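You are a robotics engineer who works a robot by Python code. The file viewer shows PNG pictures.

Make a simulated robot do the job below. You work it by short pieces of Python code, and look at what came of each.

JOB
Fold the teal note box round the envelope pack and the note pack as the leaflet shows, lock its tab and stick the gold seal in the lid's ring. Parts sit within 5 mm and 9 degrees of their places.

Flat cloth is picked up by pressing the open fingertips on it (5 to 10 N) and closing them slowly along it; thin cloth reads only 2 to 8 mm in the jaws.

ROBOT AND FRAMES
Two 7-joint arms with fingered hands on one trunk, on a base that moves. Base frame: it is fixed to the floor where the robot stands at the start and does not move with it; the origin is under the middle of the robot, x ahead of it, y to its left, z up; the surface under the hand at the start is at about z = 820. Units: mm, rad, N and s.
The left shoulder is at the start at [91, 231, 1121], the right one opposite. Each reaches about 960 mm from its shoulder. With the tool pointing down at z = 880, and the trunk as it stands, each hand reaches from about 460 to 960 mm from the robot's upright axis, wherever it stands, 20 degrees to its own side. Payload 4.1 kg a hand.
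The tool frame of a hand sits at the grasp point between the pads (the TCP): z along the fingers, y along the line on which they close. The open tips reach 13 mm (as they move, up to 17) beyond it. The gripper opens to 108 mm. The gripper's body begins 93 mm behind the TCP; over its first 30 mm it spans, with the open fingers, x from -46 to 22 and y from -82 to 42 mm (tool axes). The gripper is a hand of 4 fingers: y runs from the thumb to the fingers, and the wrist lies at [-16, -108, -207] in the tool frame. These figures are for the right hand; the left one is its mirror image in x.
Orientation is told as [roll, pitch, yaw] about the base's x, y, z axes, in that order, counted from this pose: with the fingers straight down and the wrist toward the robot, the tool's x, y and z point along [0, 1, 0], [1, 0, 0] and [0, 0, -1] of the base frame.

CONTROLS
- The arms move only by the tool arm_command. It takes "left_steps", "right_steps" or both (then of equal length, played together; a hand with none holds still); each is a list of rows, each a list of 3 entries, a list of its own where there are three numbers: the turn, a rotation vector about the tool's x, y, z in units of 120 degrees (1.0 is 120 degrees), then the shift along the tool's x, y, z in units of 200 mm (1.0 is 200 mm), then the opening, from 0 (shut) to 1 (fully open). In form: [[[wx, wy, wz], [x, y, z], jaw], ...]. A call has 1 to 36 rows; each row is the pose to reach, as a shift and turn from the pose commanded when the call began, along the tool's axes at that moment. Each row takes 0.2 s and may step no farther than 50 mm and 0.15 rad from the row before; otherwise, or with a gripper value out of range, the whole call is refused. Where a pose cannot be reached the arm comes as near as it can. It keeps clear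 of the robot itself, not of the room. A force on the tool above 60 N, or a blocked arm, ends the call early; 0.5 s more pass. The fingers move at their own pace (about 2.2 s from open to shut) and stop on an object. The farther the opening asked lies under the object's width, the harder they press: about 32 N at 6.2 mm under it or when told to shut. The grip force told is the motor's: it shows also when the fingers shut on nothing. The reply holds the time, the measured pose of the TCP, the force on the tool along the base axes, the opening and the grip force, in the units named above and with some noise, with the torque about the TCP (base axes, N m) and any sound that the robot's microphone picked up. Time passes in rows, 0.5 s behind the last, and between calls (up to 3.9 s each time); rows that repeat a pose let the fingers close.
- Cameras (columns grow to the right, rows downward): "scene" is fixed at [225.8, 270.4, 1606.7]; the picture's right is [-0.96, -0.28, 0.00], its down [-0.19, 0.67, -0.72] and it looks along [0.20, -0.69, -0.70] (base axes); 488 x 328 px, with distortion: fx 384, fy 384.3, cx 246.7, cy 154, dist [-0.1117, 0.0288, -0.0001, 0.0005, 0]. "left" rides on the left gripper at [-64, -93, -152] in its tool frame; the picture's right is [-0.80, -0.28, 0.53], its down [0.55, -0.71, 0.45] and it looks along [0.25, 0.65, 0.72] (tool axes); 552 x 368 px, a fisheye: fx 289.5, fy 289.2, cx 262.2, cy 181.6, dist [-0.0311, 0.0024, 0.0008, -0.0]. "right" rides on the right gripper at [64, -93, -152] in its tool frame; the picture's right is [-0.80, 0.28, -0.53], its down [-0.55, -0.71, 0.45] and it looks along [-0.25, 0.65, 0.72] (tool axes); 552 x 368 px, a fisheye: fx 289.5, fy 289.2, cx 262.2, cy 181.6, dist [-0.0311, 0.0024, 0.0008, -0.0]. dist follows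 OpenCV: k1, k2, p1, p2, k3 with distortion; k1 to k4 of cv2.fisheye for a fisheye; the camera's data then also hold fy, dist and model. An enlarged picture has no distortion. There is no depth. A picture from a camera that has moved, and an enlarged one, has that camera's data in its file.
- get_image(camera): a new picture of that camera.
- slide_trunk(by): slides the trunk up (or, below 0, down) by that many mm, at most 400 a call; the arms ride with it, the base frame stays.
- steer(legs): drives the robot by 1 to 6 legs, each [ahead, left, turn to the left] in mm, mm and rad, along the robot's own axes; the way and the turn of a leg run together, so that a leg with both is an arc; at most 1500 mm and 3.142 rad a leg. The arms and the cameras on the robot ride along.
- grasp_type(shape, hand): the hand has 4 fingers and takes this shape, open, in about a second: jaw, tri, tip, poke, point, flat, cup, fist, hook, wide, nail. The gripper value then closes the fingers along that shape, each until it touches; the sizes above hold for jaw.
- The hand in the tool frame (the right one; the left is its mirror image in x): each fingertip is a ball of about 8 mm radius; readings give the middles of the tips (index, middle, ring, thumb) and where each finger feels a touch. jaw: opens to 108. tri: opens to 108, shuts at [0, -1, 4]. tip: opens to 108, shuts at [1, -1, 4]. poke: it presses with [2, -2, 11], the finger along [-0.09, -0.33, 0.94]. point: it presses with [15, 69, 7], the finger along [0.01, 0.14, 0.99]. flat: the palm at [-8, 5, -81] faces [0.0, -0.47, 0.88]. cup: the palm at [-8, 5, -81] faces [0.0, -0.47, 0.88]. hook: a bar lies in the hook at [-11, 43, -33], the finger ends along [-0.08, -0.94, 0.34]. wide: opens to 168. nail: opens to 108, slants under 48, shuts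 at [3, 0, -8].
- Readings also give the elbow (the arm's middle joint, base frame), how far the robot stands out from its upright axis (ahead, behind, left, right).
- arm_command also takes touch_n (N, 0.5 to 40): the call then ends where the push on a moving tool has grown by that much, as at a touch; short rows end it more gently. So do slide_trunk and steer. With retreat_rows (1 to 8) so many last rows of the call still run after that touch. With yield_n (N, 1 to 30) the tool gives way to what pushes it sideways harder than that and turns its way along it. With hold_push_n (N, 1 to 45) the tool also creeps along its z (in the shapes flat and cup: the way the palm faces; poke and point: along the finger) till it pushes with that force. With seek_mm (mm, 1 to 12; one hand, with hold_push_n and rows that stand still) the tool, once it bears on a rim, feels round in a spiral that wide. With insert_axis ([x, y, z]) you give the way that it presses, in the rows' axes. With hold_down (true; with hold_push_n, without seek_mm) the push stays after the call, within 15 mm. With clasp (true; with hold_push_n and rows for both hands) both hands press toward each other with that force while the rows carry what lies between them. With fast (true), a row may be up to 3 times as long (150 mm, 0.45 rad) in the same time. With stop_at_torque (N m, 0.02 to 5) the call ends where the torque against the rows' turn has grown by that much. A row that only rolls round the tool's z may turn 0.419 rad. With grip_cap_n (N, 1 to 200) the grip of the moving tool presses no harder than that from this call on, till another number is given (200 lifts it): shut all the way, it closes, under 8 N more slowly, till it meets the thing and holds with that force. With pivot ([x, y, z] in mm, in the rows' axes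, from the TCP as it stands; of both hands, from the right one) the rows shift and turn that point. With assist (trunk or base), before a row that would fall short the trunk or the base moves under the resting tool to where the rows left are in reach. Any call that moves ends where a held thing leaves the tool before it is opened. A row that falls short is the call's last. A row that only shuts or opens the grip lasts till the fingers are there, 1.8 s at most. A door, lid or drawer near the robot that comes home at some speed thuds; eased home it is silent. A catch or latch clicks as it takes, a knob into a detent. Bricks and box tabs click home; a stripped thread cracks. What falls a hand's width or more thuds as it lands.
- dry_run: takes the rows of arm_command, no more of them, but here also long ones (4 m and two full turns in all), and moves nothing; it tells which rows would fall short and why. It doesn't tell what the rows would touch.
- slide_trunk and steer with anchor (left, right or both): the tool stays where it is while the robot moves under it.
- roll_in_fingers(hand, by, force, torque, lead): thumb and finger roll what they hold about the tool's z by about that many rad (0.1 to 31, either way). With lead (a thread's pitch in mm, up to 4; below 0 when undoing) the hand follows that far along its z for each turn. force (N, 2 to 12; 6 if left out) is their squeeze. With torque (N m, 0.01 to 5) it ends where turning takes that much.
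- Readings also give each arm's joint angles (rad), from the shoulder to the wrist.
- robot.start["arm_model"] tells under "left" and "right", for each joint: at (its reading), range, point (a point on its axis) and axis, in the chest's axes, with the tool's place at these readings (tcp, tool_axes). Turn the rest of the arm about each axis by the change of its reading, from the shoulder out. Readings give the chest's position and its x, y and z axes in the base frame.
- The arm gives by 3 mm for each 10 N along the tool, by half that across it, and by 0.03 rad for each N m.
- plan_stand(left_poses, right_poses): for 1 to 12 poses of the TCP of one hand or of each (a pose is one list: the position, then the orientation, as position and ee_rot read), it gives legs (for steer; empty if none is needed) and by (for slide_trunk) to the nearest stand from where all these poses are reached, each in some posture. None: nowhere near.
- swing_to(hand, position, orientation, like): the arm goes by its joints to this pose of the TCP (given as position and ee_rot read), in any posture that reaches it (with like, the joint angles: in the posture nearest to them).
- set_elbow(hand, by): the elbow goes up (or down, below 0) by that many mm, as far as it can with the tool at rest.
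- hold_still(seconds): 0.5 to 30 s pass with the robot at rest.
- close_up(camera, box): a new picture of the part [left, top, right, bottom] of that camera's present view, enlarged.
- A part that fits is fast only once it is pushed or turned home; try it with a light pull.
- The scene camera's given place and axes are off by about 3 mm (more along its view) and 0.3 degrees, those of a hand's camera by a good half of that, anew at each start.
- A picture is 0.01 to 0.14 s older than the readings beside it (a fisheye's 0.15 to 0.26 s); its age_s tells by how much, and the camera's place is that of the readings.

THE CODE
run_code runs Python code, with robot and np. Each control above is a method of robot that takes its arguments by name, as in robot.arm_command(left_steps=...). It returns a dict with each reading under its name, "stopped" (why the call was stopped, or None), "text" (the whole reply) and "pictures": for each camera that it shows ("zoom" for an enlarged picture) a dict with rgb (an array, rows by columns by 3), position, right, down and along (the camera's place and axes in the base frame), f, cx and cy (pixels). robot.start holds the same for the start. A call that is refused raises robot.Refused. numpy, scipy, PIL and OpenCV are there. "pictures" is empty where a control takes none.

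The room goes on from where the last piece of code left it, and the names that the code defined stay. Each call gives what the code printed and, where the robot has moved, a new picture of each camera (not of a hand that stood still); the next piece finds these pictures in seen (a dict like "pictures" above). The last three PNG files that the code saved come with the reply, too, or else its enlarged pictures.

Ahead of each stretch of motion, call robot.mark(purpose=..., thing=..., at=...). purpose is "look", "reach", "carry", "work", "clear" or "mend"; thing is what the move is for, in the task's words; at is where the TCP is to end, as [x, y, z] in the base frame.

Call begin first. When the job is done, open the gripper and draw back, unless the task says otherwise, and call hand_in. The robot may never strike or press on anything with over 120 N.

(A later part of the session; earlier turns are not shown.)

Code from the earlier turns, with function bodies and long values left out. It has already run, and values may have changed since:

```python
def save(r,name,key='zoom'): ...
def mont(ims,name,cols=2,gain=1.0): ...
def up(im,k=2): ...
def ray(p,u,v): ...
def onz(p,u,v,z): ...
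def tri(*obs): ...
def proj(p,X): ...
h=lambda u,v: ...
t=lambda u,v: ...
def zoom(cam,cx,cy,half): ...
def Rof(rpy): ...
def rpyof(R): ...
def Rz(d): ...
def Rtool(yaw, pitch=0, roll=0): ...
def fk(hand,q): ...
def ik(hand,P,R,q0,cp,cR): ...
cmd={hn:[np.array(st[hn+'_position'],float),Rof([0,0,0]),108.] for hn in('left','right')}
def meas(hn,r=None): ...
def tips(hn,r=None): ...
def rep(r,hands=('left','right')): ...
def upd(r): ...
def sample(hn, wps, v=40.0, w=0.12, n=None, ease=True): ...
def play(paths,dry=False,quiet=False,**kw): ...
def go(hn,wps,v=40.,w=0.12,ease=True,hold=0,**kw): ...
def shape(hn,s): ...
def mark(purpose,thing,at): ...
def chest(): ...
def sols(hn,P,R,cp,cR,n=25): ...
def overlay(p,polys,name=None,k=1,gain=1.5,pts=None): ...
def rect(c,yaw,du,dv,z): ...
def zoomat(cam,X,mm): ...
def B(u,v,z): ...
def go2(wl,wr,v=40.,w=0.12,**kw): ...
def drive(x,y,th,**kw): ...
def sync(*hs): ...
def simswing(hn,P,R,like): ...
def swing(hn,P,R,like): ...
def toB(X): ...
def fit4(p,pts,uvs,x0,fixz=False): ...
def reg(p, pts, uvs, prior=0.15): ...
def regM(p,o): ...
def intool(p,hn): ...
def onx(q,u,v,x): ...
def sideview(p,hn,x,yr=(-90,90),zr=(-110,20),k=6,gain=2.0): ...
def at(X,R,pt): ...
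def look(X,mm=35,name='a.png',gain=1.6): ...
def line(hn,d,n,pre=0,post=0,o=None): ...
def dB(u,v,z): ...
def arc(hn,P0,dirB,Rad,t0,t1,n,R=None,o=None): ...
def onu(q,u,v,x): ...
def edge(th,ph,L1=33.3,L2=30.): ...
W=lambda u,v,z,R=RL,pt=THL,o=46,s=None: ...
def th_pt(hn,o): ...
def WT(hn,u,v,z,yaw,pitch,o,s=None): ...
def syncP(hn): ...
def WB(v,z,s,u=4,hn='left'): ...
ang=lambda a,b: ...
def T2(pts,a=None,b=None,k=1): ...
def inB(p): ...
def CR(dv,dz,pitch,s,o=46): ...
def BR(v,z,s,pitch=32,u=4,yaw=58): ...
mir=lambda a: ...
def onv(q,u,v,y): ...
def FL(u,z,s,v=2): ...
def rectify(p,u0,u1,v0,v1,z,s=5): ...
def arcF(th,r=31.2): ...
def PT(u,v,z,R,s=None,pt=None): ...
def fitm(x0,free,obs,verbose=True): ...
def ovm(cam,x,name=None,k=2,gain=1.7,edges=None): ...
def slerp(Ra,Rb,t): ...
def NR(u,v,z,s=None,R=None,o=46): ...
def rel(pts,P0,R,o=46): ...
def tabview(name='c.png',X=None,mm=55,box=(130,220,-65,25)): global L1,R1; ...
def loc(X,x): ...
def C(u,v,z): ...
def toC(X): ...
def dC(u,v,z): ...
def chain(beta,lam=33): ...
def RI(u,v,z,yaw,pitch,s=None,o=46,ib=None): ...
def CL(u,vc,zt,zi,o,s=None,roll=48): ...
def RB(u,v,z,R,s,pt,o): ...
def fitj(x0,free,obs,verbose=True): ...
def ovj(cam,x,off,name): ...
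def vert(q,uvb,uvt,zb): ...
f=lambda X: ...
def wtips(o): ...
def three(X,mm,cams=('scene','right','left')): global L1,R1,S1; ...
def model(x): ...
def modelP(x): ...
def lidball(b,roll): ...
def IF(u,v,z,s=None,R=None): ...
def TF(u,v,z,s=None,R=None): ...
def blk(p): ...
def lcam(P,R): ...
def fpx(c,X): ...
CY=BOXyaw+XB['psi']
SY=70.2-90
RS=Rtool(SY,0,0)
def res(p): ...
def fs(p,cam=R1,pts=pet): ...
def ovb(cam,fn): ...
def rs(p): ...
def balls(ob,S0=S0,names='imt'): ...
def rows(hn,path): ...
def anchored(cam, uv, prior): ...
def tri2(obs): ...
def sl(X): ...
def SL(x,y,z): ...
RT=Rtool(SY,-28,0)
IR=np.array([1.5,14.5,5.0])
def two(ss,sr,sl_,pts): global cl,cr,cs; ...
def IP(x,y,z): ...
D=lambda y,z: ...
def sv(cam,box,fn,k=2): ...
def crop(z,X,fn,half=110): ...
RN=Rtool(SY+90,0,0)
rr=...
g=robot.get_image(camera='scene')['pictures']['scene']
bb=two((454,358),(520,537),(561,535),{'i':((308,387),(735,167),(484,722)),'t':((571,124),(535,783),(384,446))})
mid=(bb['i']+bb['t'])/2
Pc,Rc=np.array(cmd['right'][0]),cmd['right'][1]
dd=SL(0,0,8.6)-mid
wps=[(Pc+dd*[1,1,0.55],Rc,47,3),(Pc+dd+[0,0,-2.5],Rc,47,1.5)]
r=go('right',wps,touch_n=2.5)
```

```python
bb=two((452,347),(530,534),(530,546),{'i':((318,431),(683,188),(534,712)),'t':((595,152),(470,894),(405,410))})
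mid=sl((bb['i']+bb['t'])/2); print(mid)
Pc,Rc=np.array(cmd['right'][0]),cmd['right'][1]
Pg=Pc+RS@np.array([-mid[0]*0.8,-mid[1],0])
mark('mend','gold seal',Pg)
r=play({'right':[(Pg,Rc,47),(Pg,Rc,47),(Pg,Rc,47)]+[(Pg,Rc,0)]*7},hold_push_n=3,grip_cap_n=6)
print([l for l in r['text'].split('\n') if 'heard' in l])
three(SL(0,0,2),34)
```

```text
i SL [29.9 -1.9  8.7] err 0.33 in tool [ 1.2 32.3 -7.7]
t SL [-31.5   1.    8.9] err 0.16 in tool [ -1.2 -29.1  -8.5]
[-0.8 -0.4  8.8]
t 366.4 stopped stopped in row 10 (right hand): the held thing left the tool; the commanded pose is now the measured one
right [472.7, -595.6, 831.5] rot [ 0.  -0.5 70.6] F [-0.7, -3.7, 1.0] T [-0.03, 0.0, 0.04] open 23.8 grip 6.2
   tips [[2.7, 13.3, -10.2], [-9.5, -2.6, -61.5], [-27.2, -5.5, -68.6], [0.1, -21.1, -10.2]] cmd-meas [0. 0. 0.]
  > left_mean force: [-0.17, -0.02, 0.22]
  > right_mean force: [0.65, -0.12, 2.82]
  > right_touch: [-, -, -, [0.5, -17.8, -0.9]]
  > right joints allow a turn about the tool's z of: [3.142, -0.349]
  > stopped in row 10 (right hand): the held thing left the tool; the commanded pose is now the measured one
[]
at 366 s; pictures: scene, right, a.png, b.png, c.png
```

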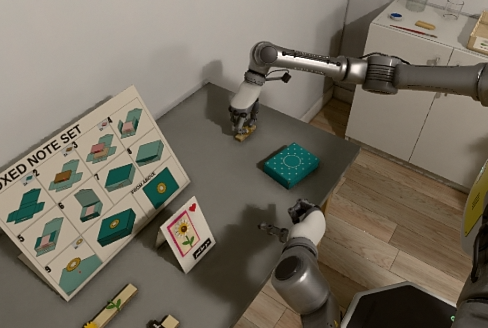

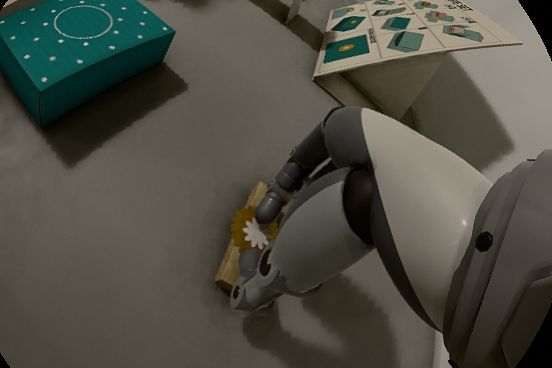

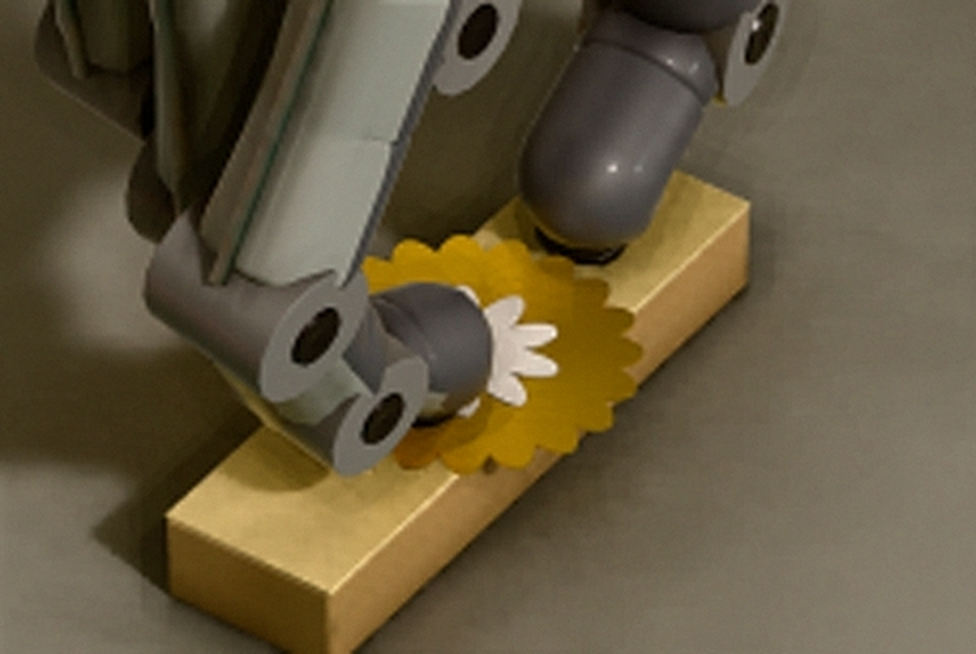

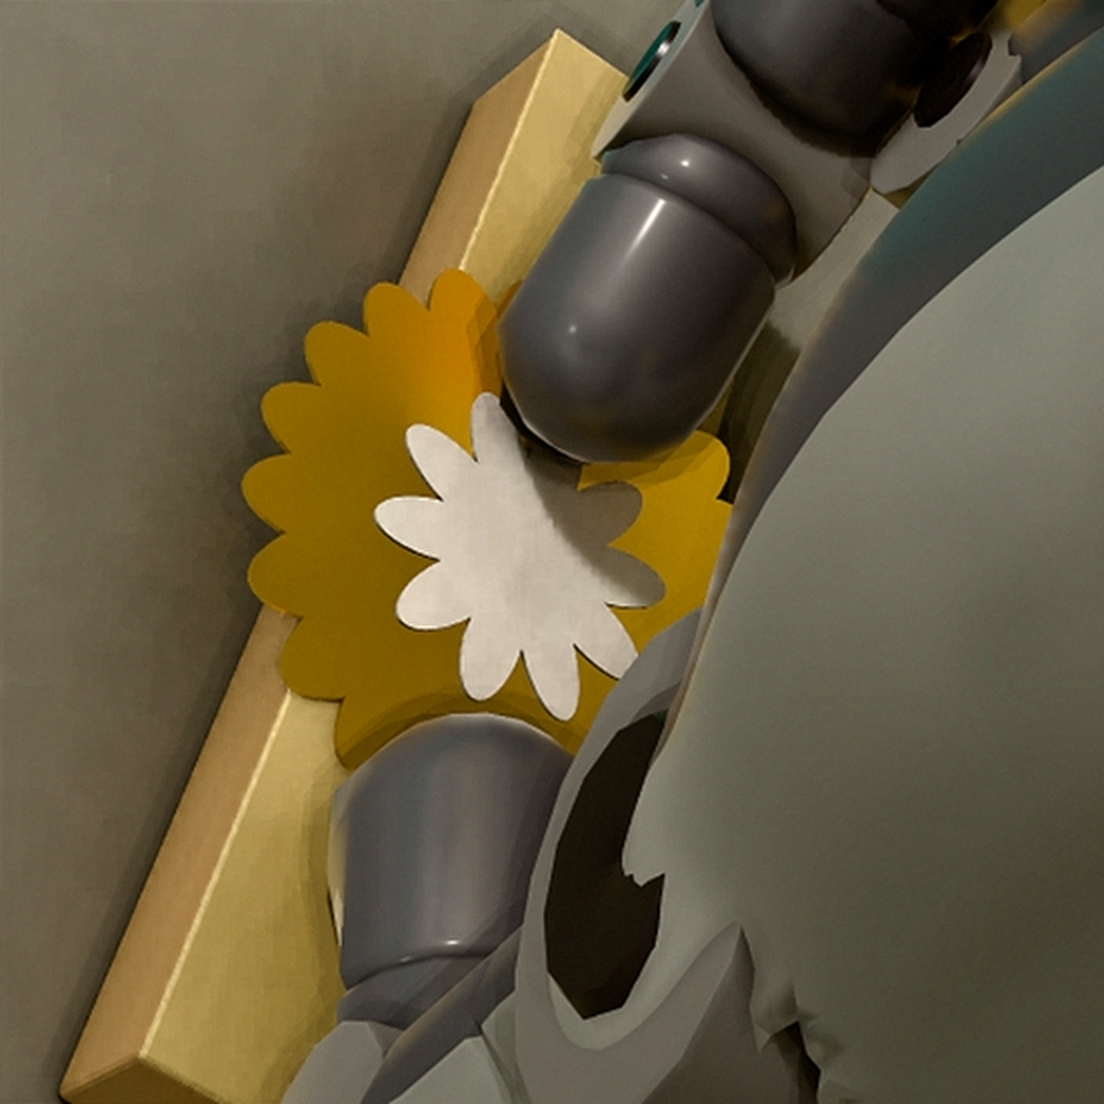

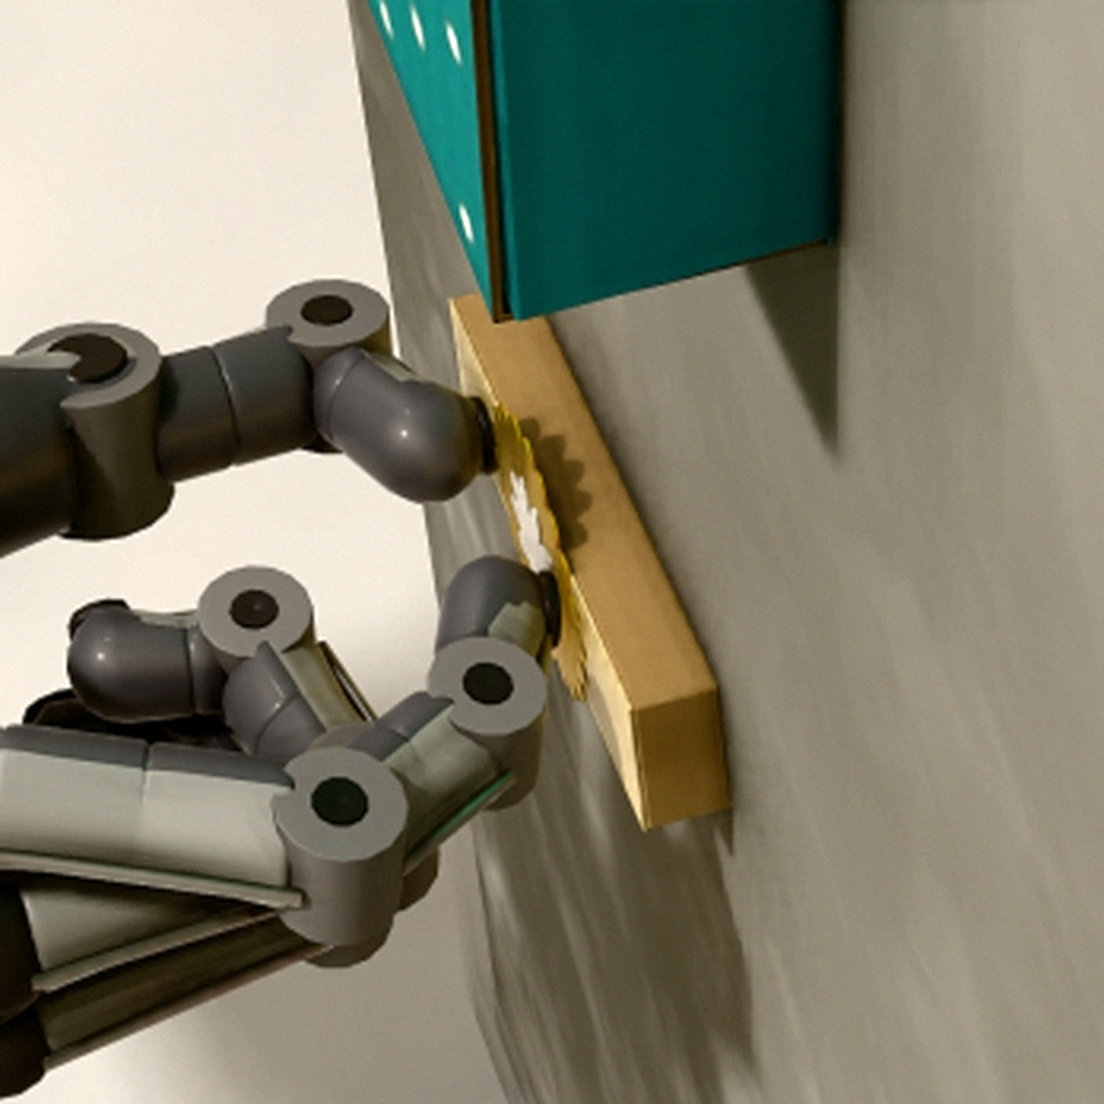

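```python
Pc,Rc=np.array(cmd['right'][0]),cmd['right'][1]
wps=[(Pc+D(0,4),Rc,44,2),(SL(0,0,24),slerp(Rc,RT,0.12),47,7),(SL(0,6,34),slerp(Rc,RT,0.6),108,8)]
mark('mend','gold seal',wps[-1][0])
r=go('right',wps,w=0.13,quiet=True,grip_cap_n=200)
shape('right','tip')
syncP('right')
wps=[(at(SL(0,32,30),RT,IR),RT,30,6),(at(SL(0,32,12),RT,IR),RT,14,5)]
mark('mend','gold seal',wps[-1][0])
r=go('right',wps,w=0.11,hold=2)
three(SL(0,12,8),34)
```

```text
t 373.5 stopped None
right [488.8, -599.5, 858.3] rot [  0.3  28.  -19.3] F [0.2, 0.4, -0.4] T [-0.04, -0.03, 0.0] open 12.2 grip 0.1
   tips [[0.2, 14.5, 4.4], [-9.1, -4.0, -51.3], [-26.6, -6.4, -60.4], [-0.2, -15.1, 3.0]] cmd-meas [ 3.4 -0.2 -3.1]
  > left_mean force: [0.01, -0.19, 0.08]
  > right_mean force: [0.15, 0.05, 0.2]
  > right joints allow a turn about the tool's z of: [0.698, -0.873]
at 374 s; pictures: scene, right, a.png, b.png, c.png
```

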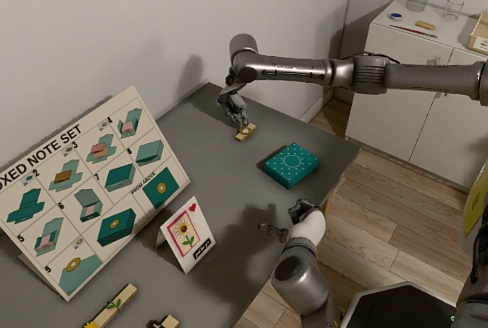

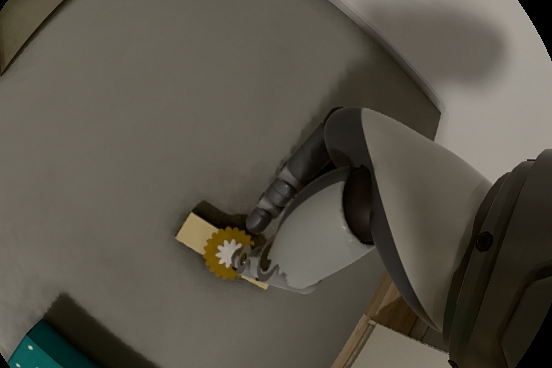

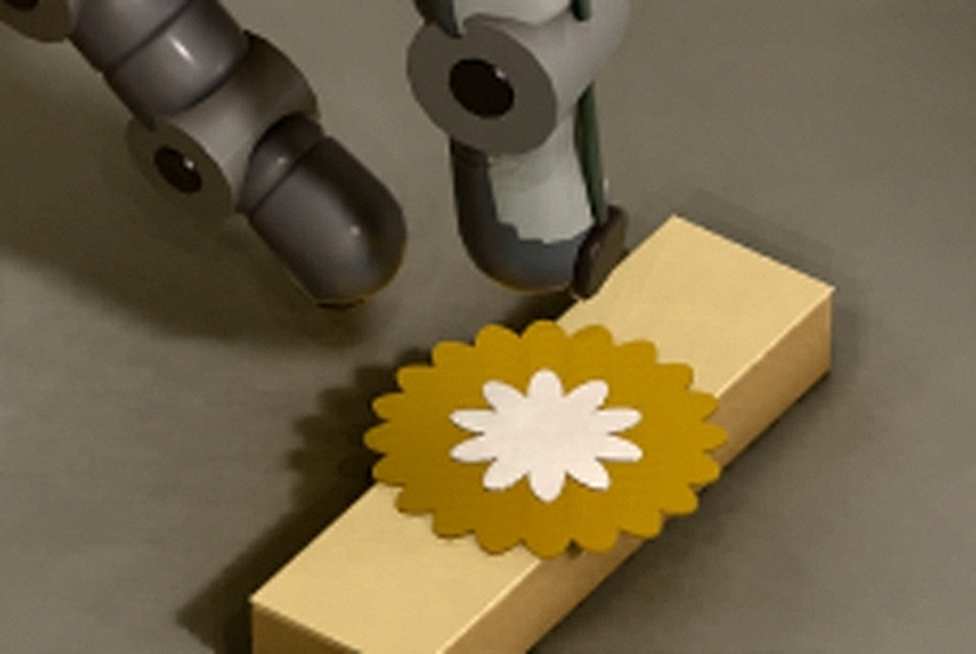

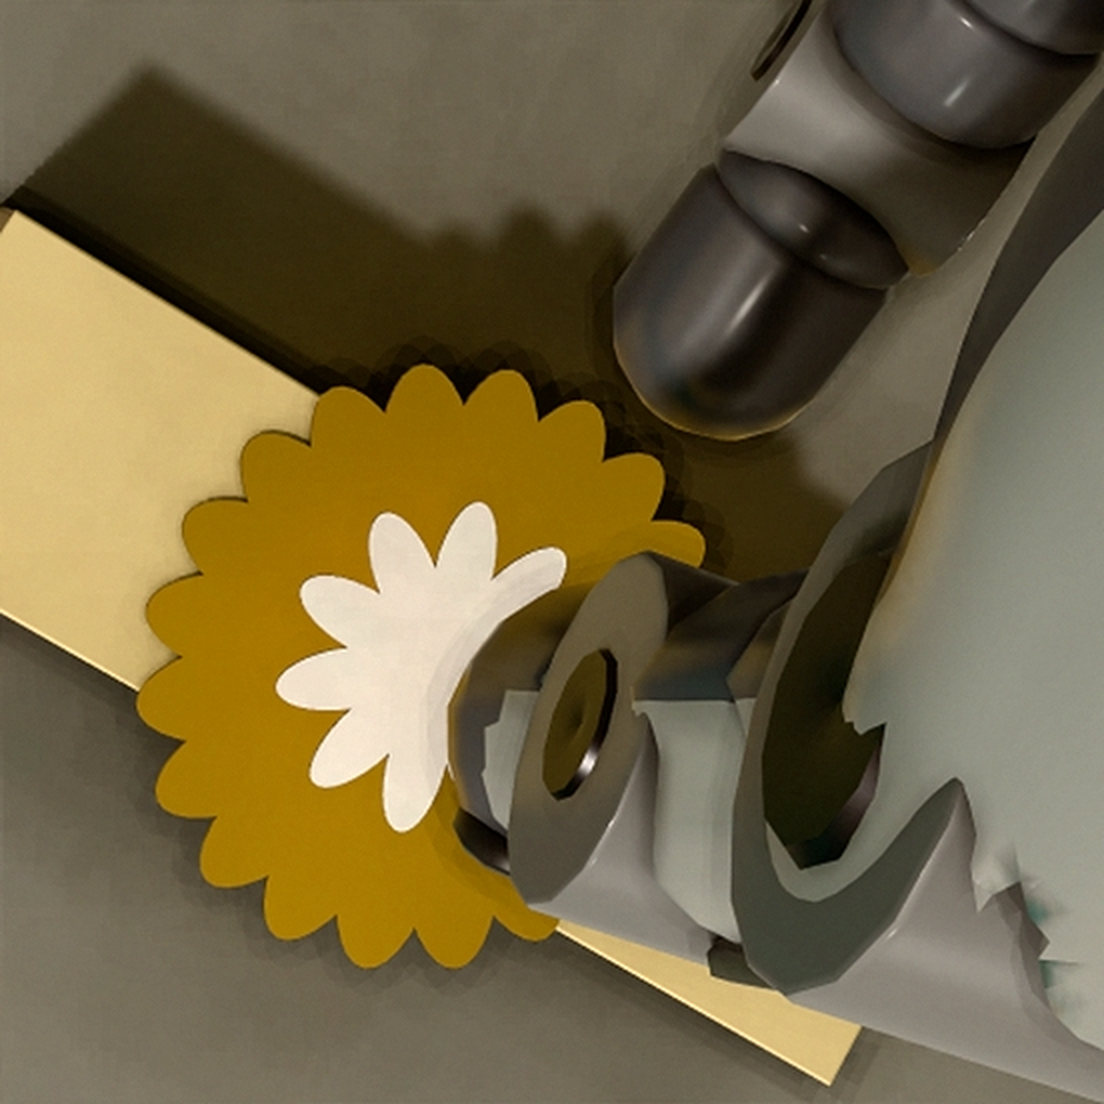

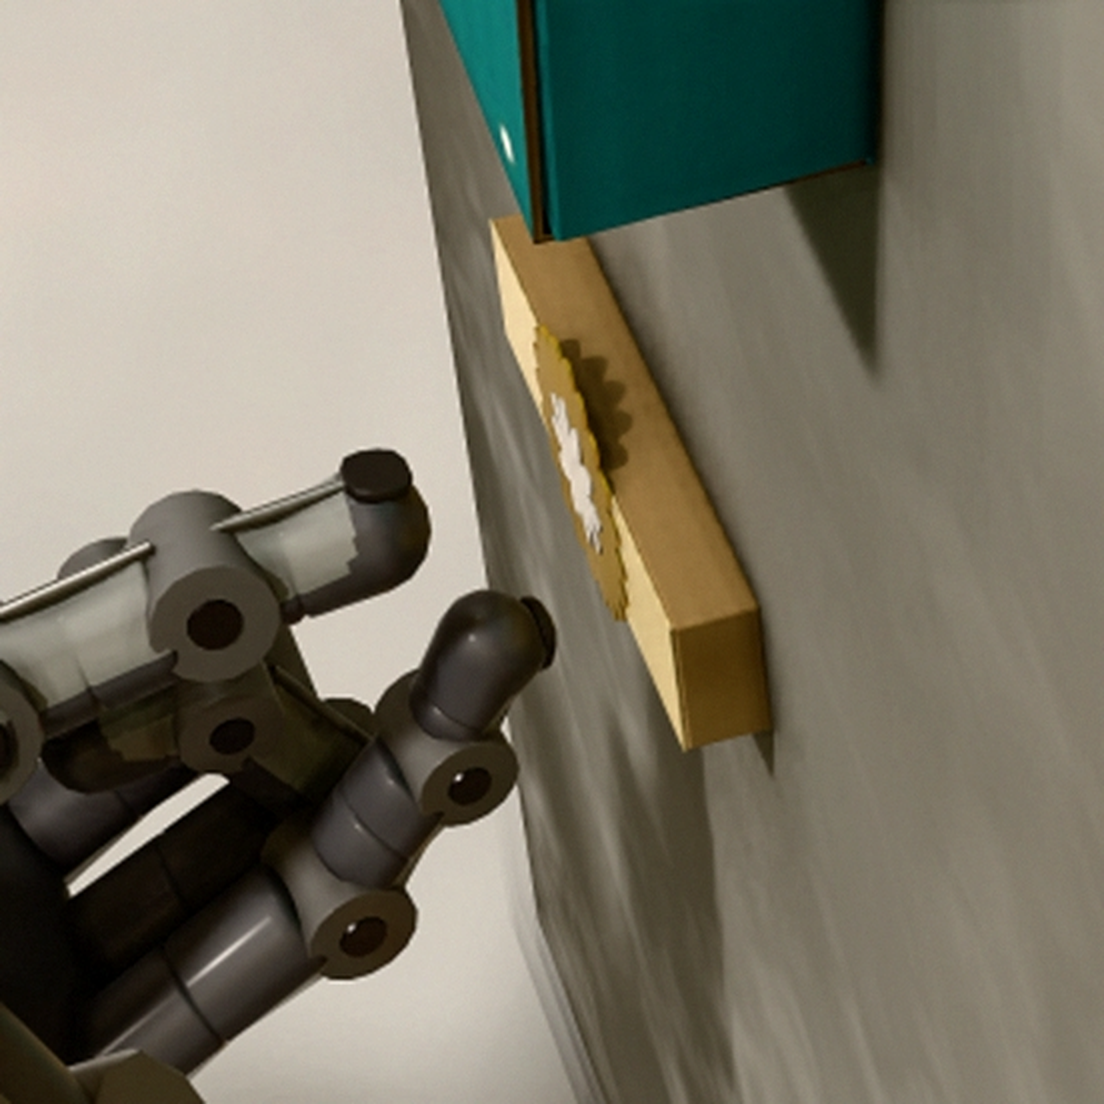

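```python
import inspect
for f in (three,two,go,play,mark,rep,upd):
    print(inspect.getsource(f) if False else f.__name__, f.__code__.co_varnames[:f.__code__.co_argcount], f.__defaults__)
print(cmd['right'][0], cmd['right'][2], sl(cmd['right'][0]))
ss=(547,434); sr=(432,667); sl_=(577,472)
bb=two(ss,sr,sl_,{'i':((343,238),(724,329),(488,645)),'t':((524,224),(578,697),(374,538))})
print({k:sl(v) for k,v in bb.items()})
```

```text
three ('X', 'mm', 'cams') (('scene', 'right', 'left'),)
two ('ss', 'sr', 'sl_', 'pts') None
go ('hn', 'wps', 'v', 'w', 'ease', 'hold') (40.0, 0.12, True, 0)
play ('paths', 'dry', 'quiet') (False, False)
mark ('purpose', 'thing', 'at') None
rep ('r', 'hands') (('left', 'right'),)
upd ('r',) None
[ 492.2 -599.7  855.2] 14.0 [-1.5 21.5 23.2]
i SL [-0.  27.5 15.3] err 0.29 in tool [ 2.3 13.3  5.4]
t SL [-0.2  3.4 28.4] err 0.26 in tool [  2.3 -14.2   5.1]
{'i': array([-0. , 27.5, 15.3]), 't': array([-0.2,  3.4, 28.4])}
at 374 s; pictures: none, as the robot has not moved
```

```python
from PIL import Image
r=robot.get_image(camera='scene'); im=r['pictures']['scene']['rgb']
Image.fromarray(im).resize((1464,984),Image.LANCZOS).save('a.png')
r=robot.get_image(camera='right'); im=r['pictures']['right']['rgb']
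Image.fromarray(im).resize((1104,736),Image.LANCZOS).save('b.png')
r=robot.get_image(camera='left'); im=r['pictures']['left']['rgb']
Image.fromarray(im).resize((1104,736),Image.LANCZOS).save('c.png')
```

```text
at 374 s; pictures: a.png, b.png, c.png
```

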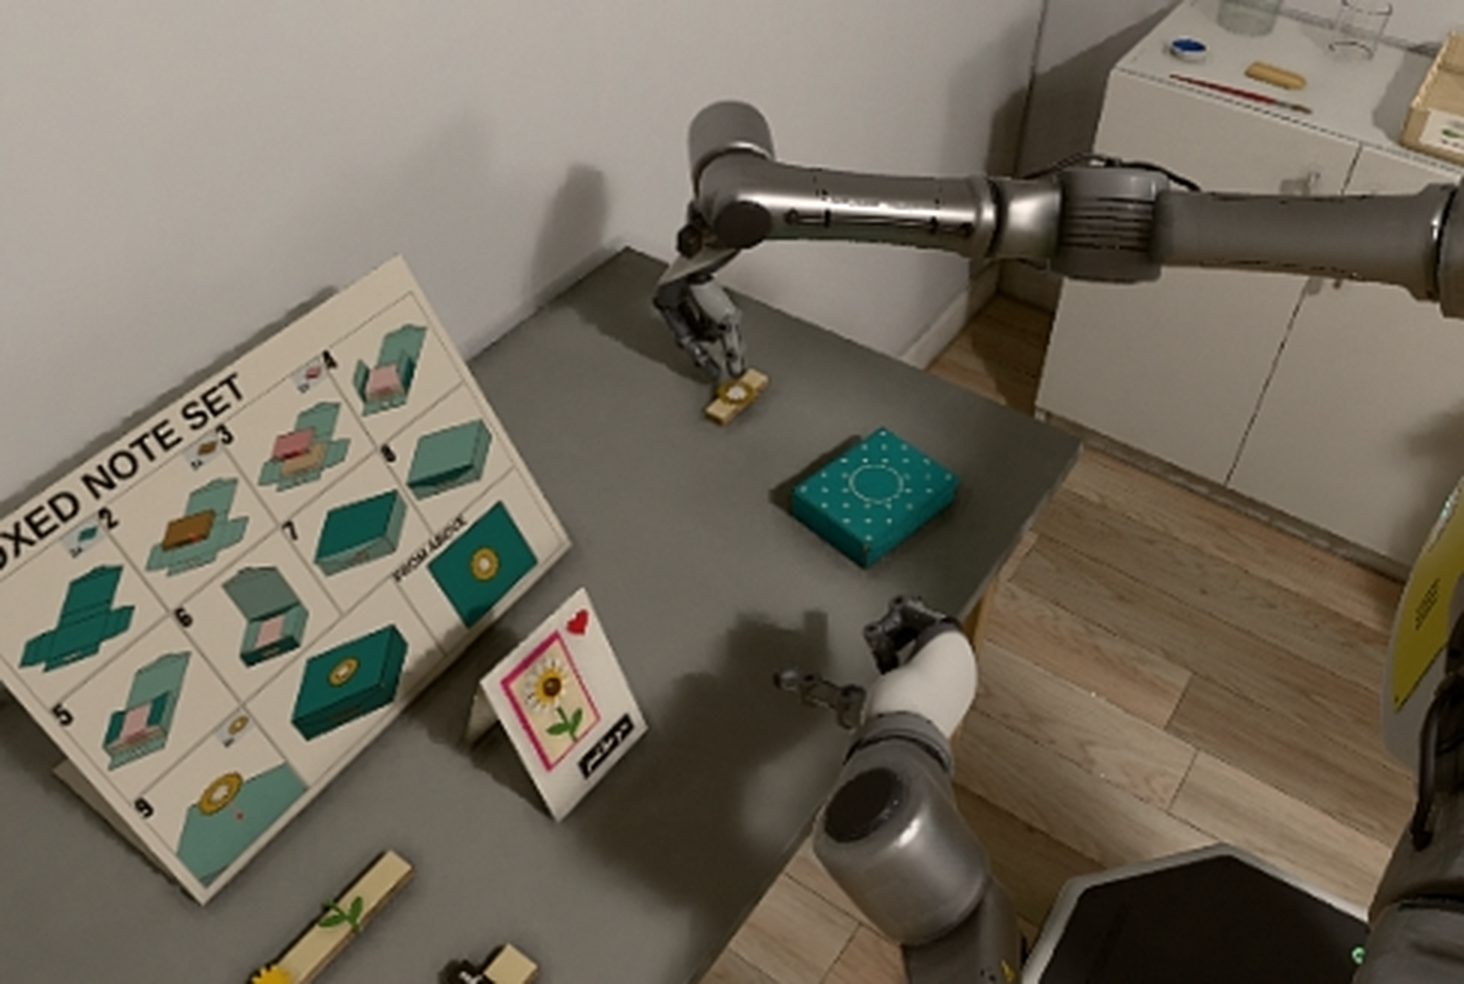

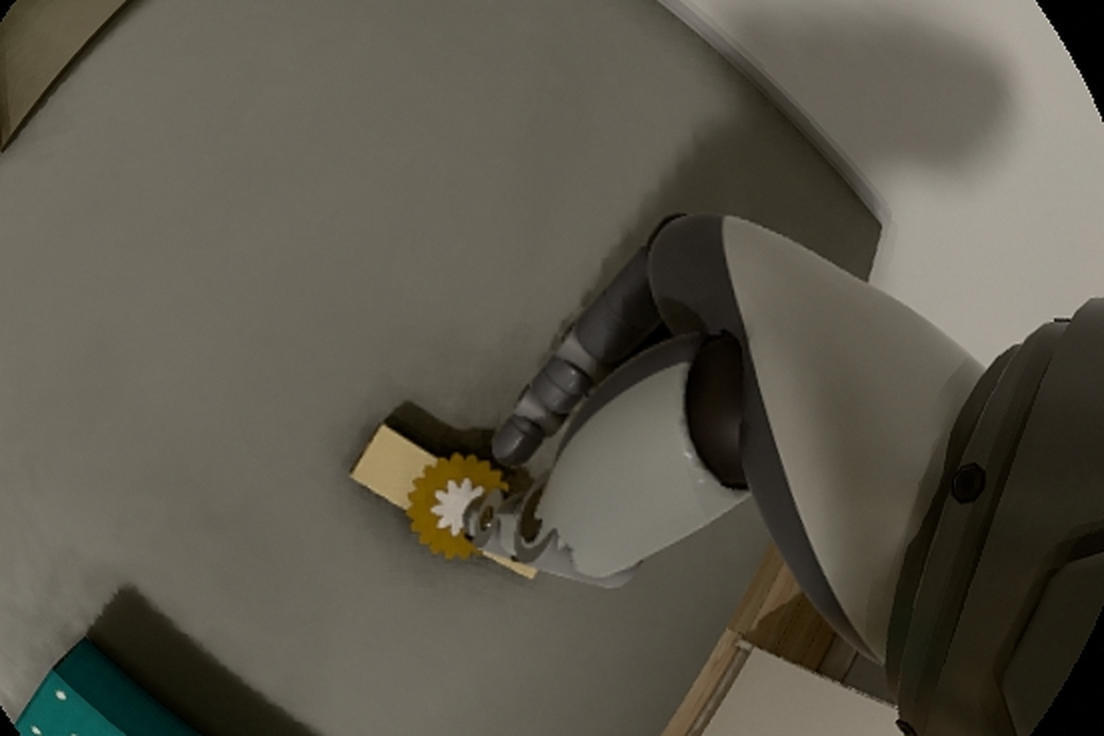

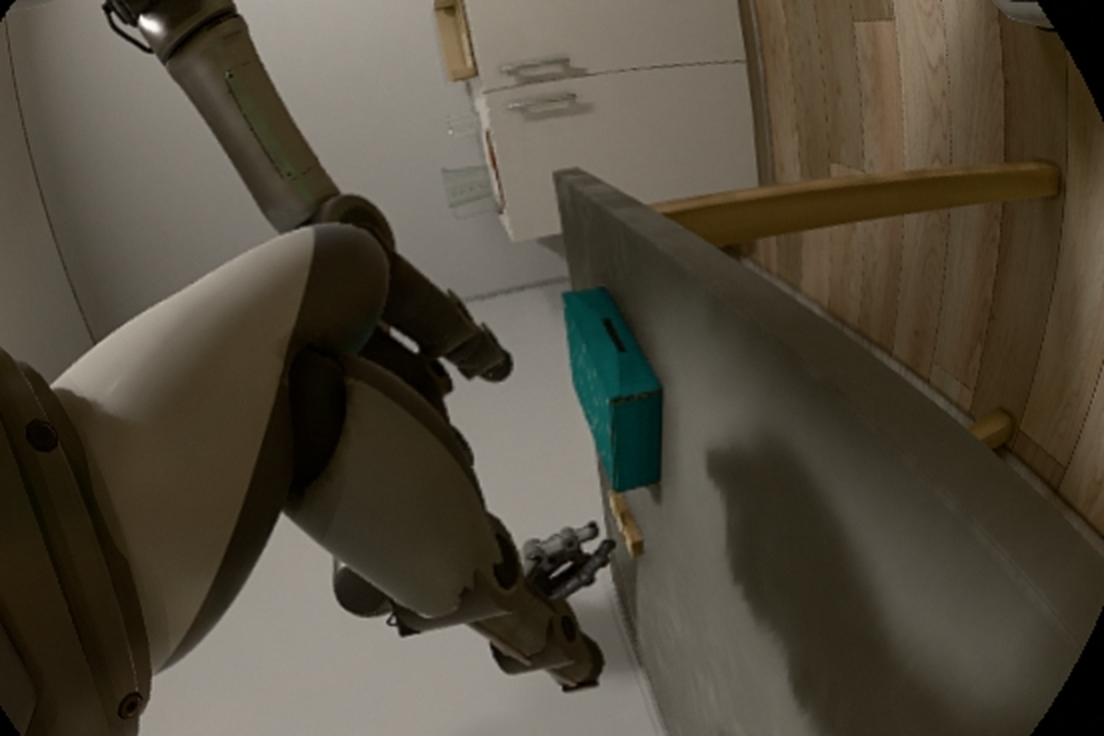

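```python
Pc,Rc=cmd['right'][:2]; Pc=np.array(Pc); I0=bb['i']
def IP(x,y,z): return Pc+(SL(x,y,z)-I0)
Pend=IP(0,20.6,0.8)
mark('mend','gold seal',Pend)
r=go('right',[(IP(0,30.5,6),Rc,14,5),(IP(0,30,-3.7),Rc,14,3),(IP(0,23.4,-3.6),Rc,14,2.2),(IP(0,22,-1),Rc,14,1.5),(Pend,Rc,14,1.2)],touch_n=9)
print(r['stopped'])
three(SL(0,8,4),70)
```

```text
t 376.5 stopped None
right [484.0, -597.2, 842.1] rot [  0.3  28.  -19.3] F [-0.6, -0.5, 0.2] T [-0.02, -0.01, 0.01] open 12.0 grip 0.1
   tips [[0.2, 14.5, 4.4], [-9.1, -4.0, -51.3], [-26.6, -6.4, -60.4], [-0.2, -15.1, 3.0]] cmd-meas [ 1.7 -0.1 -1.3]
  > right joints allow a turn about the tool's z of: [0.698, -0.873]
None
at 377 s; pictures: scene, right, a.png, b.png, c.png
```

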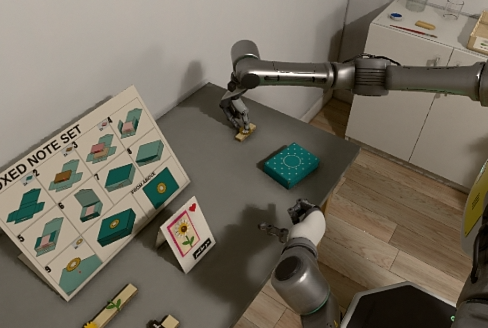

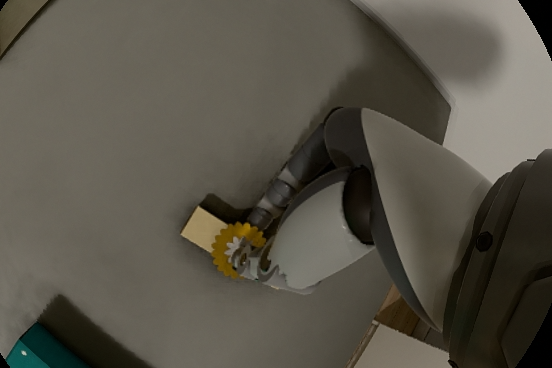

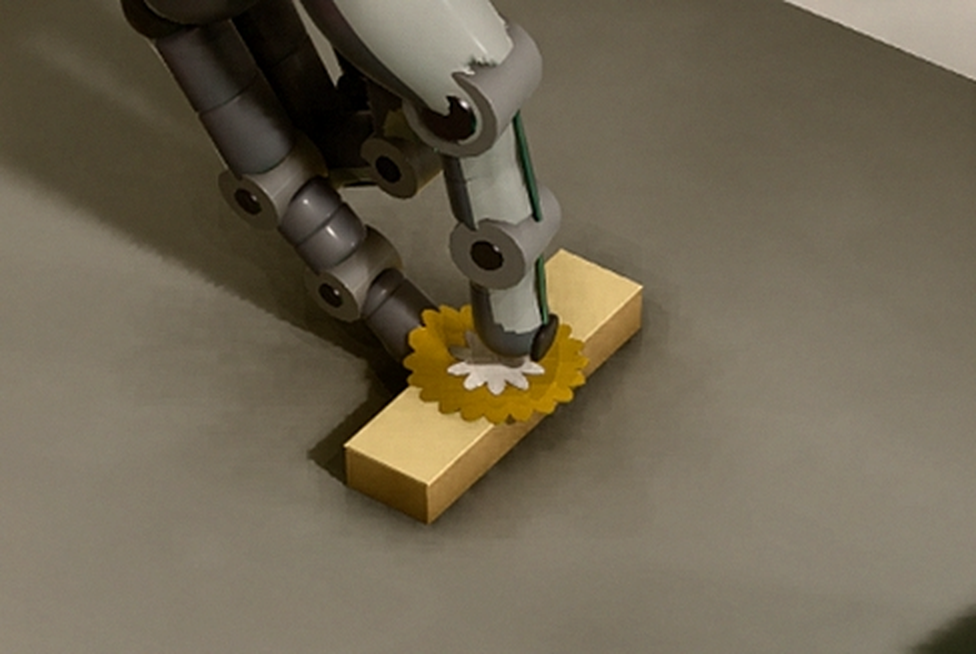

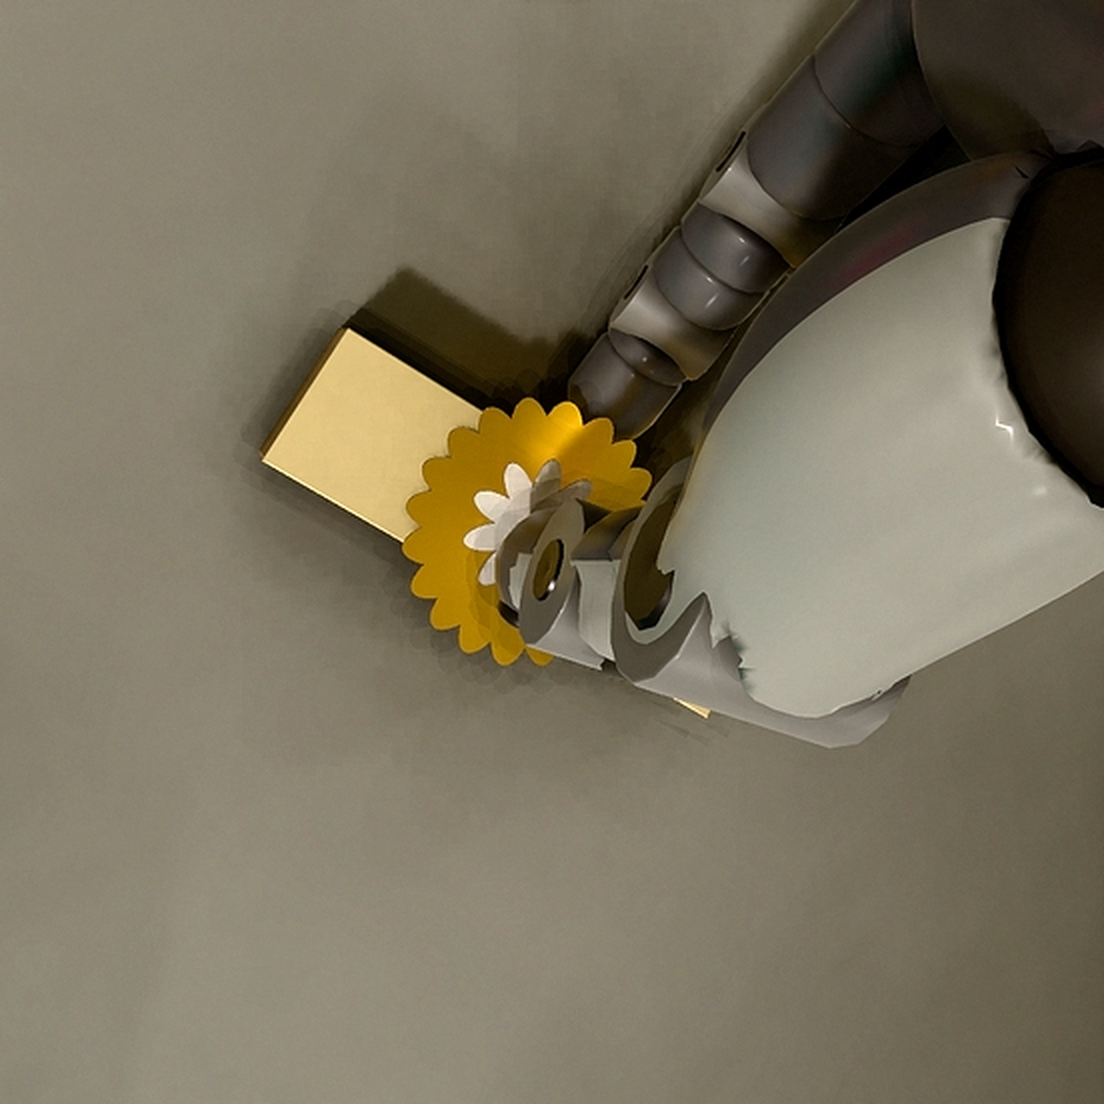

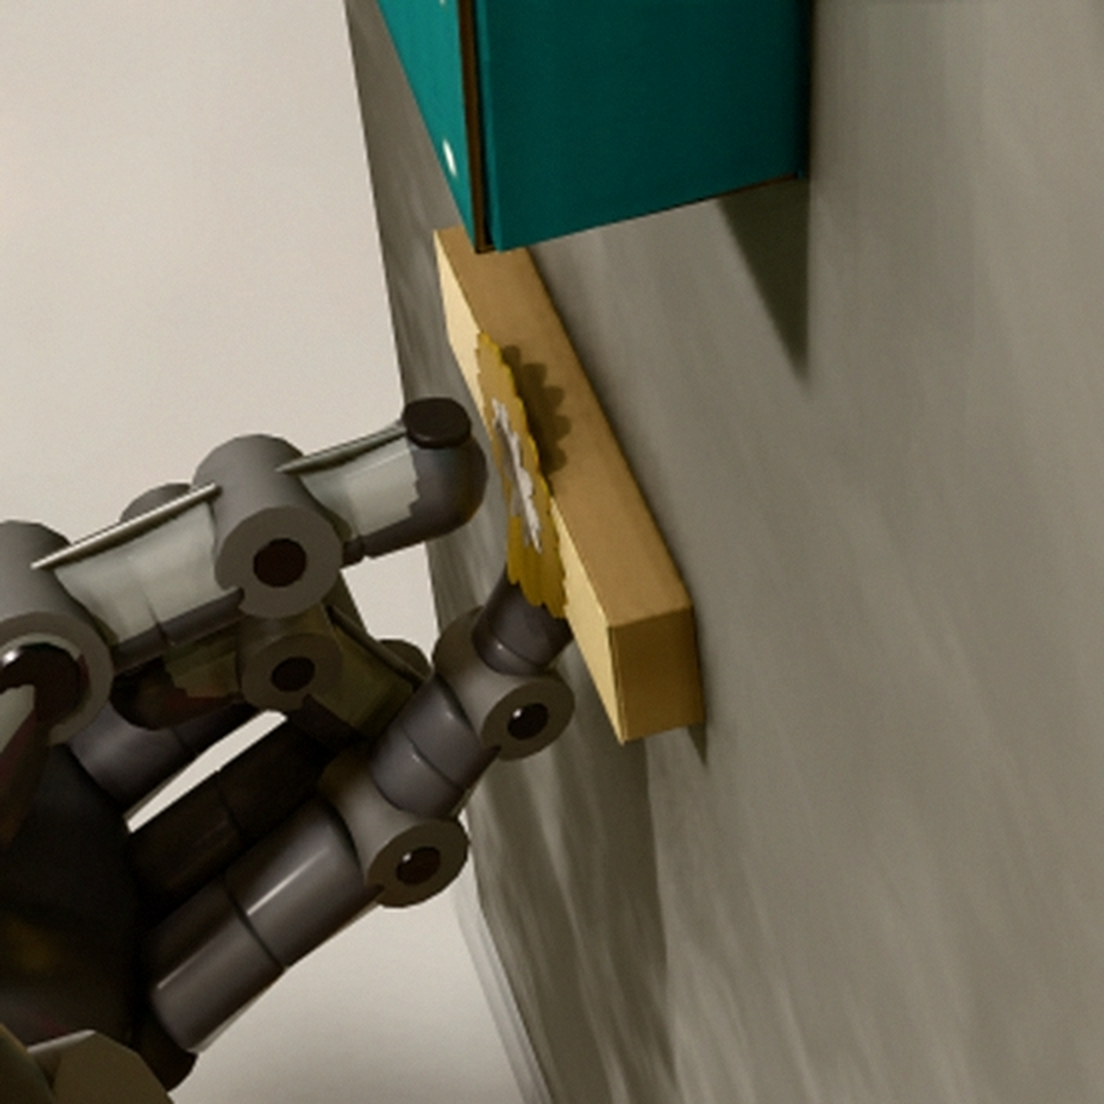

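```python
Pc=np.array(cmd['right'][0]); Pend=Pc+D(3.1,-2.9)
mark('mend','gold seal',Pend)
path=[(Pc+D(1.6,-1.5),Rc,14)]+[(Pend,Rc,0)]*8
r=play({'right':path},grip_cap_n=200)
print(r['text'][-900:])
three(SL(0,8,4),50)
```

```text
t 378.8 stopped None
right [485.2, -600.5, 839.3] rot [  0.2  28.  -19.3] F [-2.1, -1.7, 3.8] T [0.02, 0.04, -0.02] open 0.0 grip 32.4
   tips [[1.8, 4.5, 3.4], [-9.6, -3.2, -62.6], [-27.0, -5.3, -70.0], [2.0, -4.7, 2.1]] cmd-meas [ 3.4  2.1 -1.4]
  > left_mean force: [0.15, -0.05, -0.28]
  > right_mean force: [-0.81, -0.84, 1.25]
  > right_touch: [[2.1, 2.2, 2.6], -, -, [2.2, 0.8, 4.5]]
  > right joints allow a turn about the tool's z of: [0.698, -0.873]
0.923, 2.396, 0.03, 0.058, -0.305]
left_elbow: [95.5, 257.6, 1097.0]
right_position: [485.2, -600.5, 839.3]
right_ee_rot: [0.003, 0.489, -0.337]
right_ft_force: [-2.1, -1.7, 3.8]
right_mean force: [-0.81, -0.84, 1.25]
right_torque: [0.02, 0.04, -0.02]
right_opening: 0.0
right_grip_force: 32.4
right_shape: tip
right_fingertips: [[1.8, 4.5, 3.4], [-9.6, -3.2, -62.6], [-27.0, -5.3, -70.0], [2.0, -4.7, 2.1]]
right_touch: [[2.1, 2.2, 2.6], -, -, [2.2, 0.8, 4.5]]
right_joint angles: [1.178, 0.304, -0.798, 0.953, 0.901, -1.567, 0.737]
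right_elbow: [136.3, -659.8, 1048.0]
right joints allow a turn about the tool's z of: [0.698, -0.873]
trunk travel left (down, up): [-668.0, 272.0]
robot x, y, heading: [-218.3, -285.7, -0.297]
stands out: [849.0, 289.0, 685.0, 336.0]
chest position: [-214.1, -285.3, 1162.3]
chest axes: [[0.9547, -0.2977, -0.0033], [0.2977, 0.9547, -0.0013], [0.0036, 0.0002, 1.0]]
at 379 s; pictures: scene, right, a.png, b.png, c.png
```

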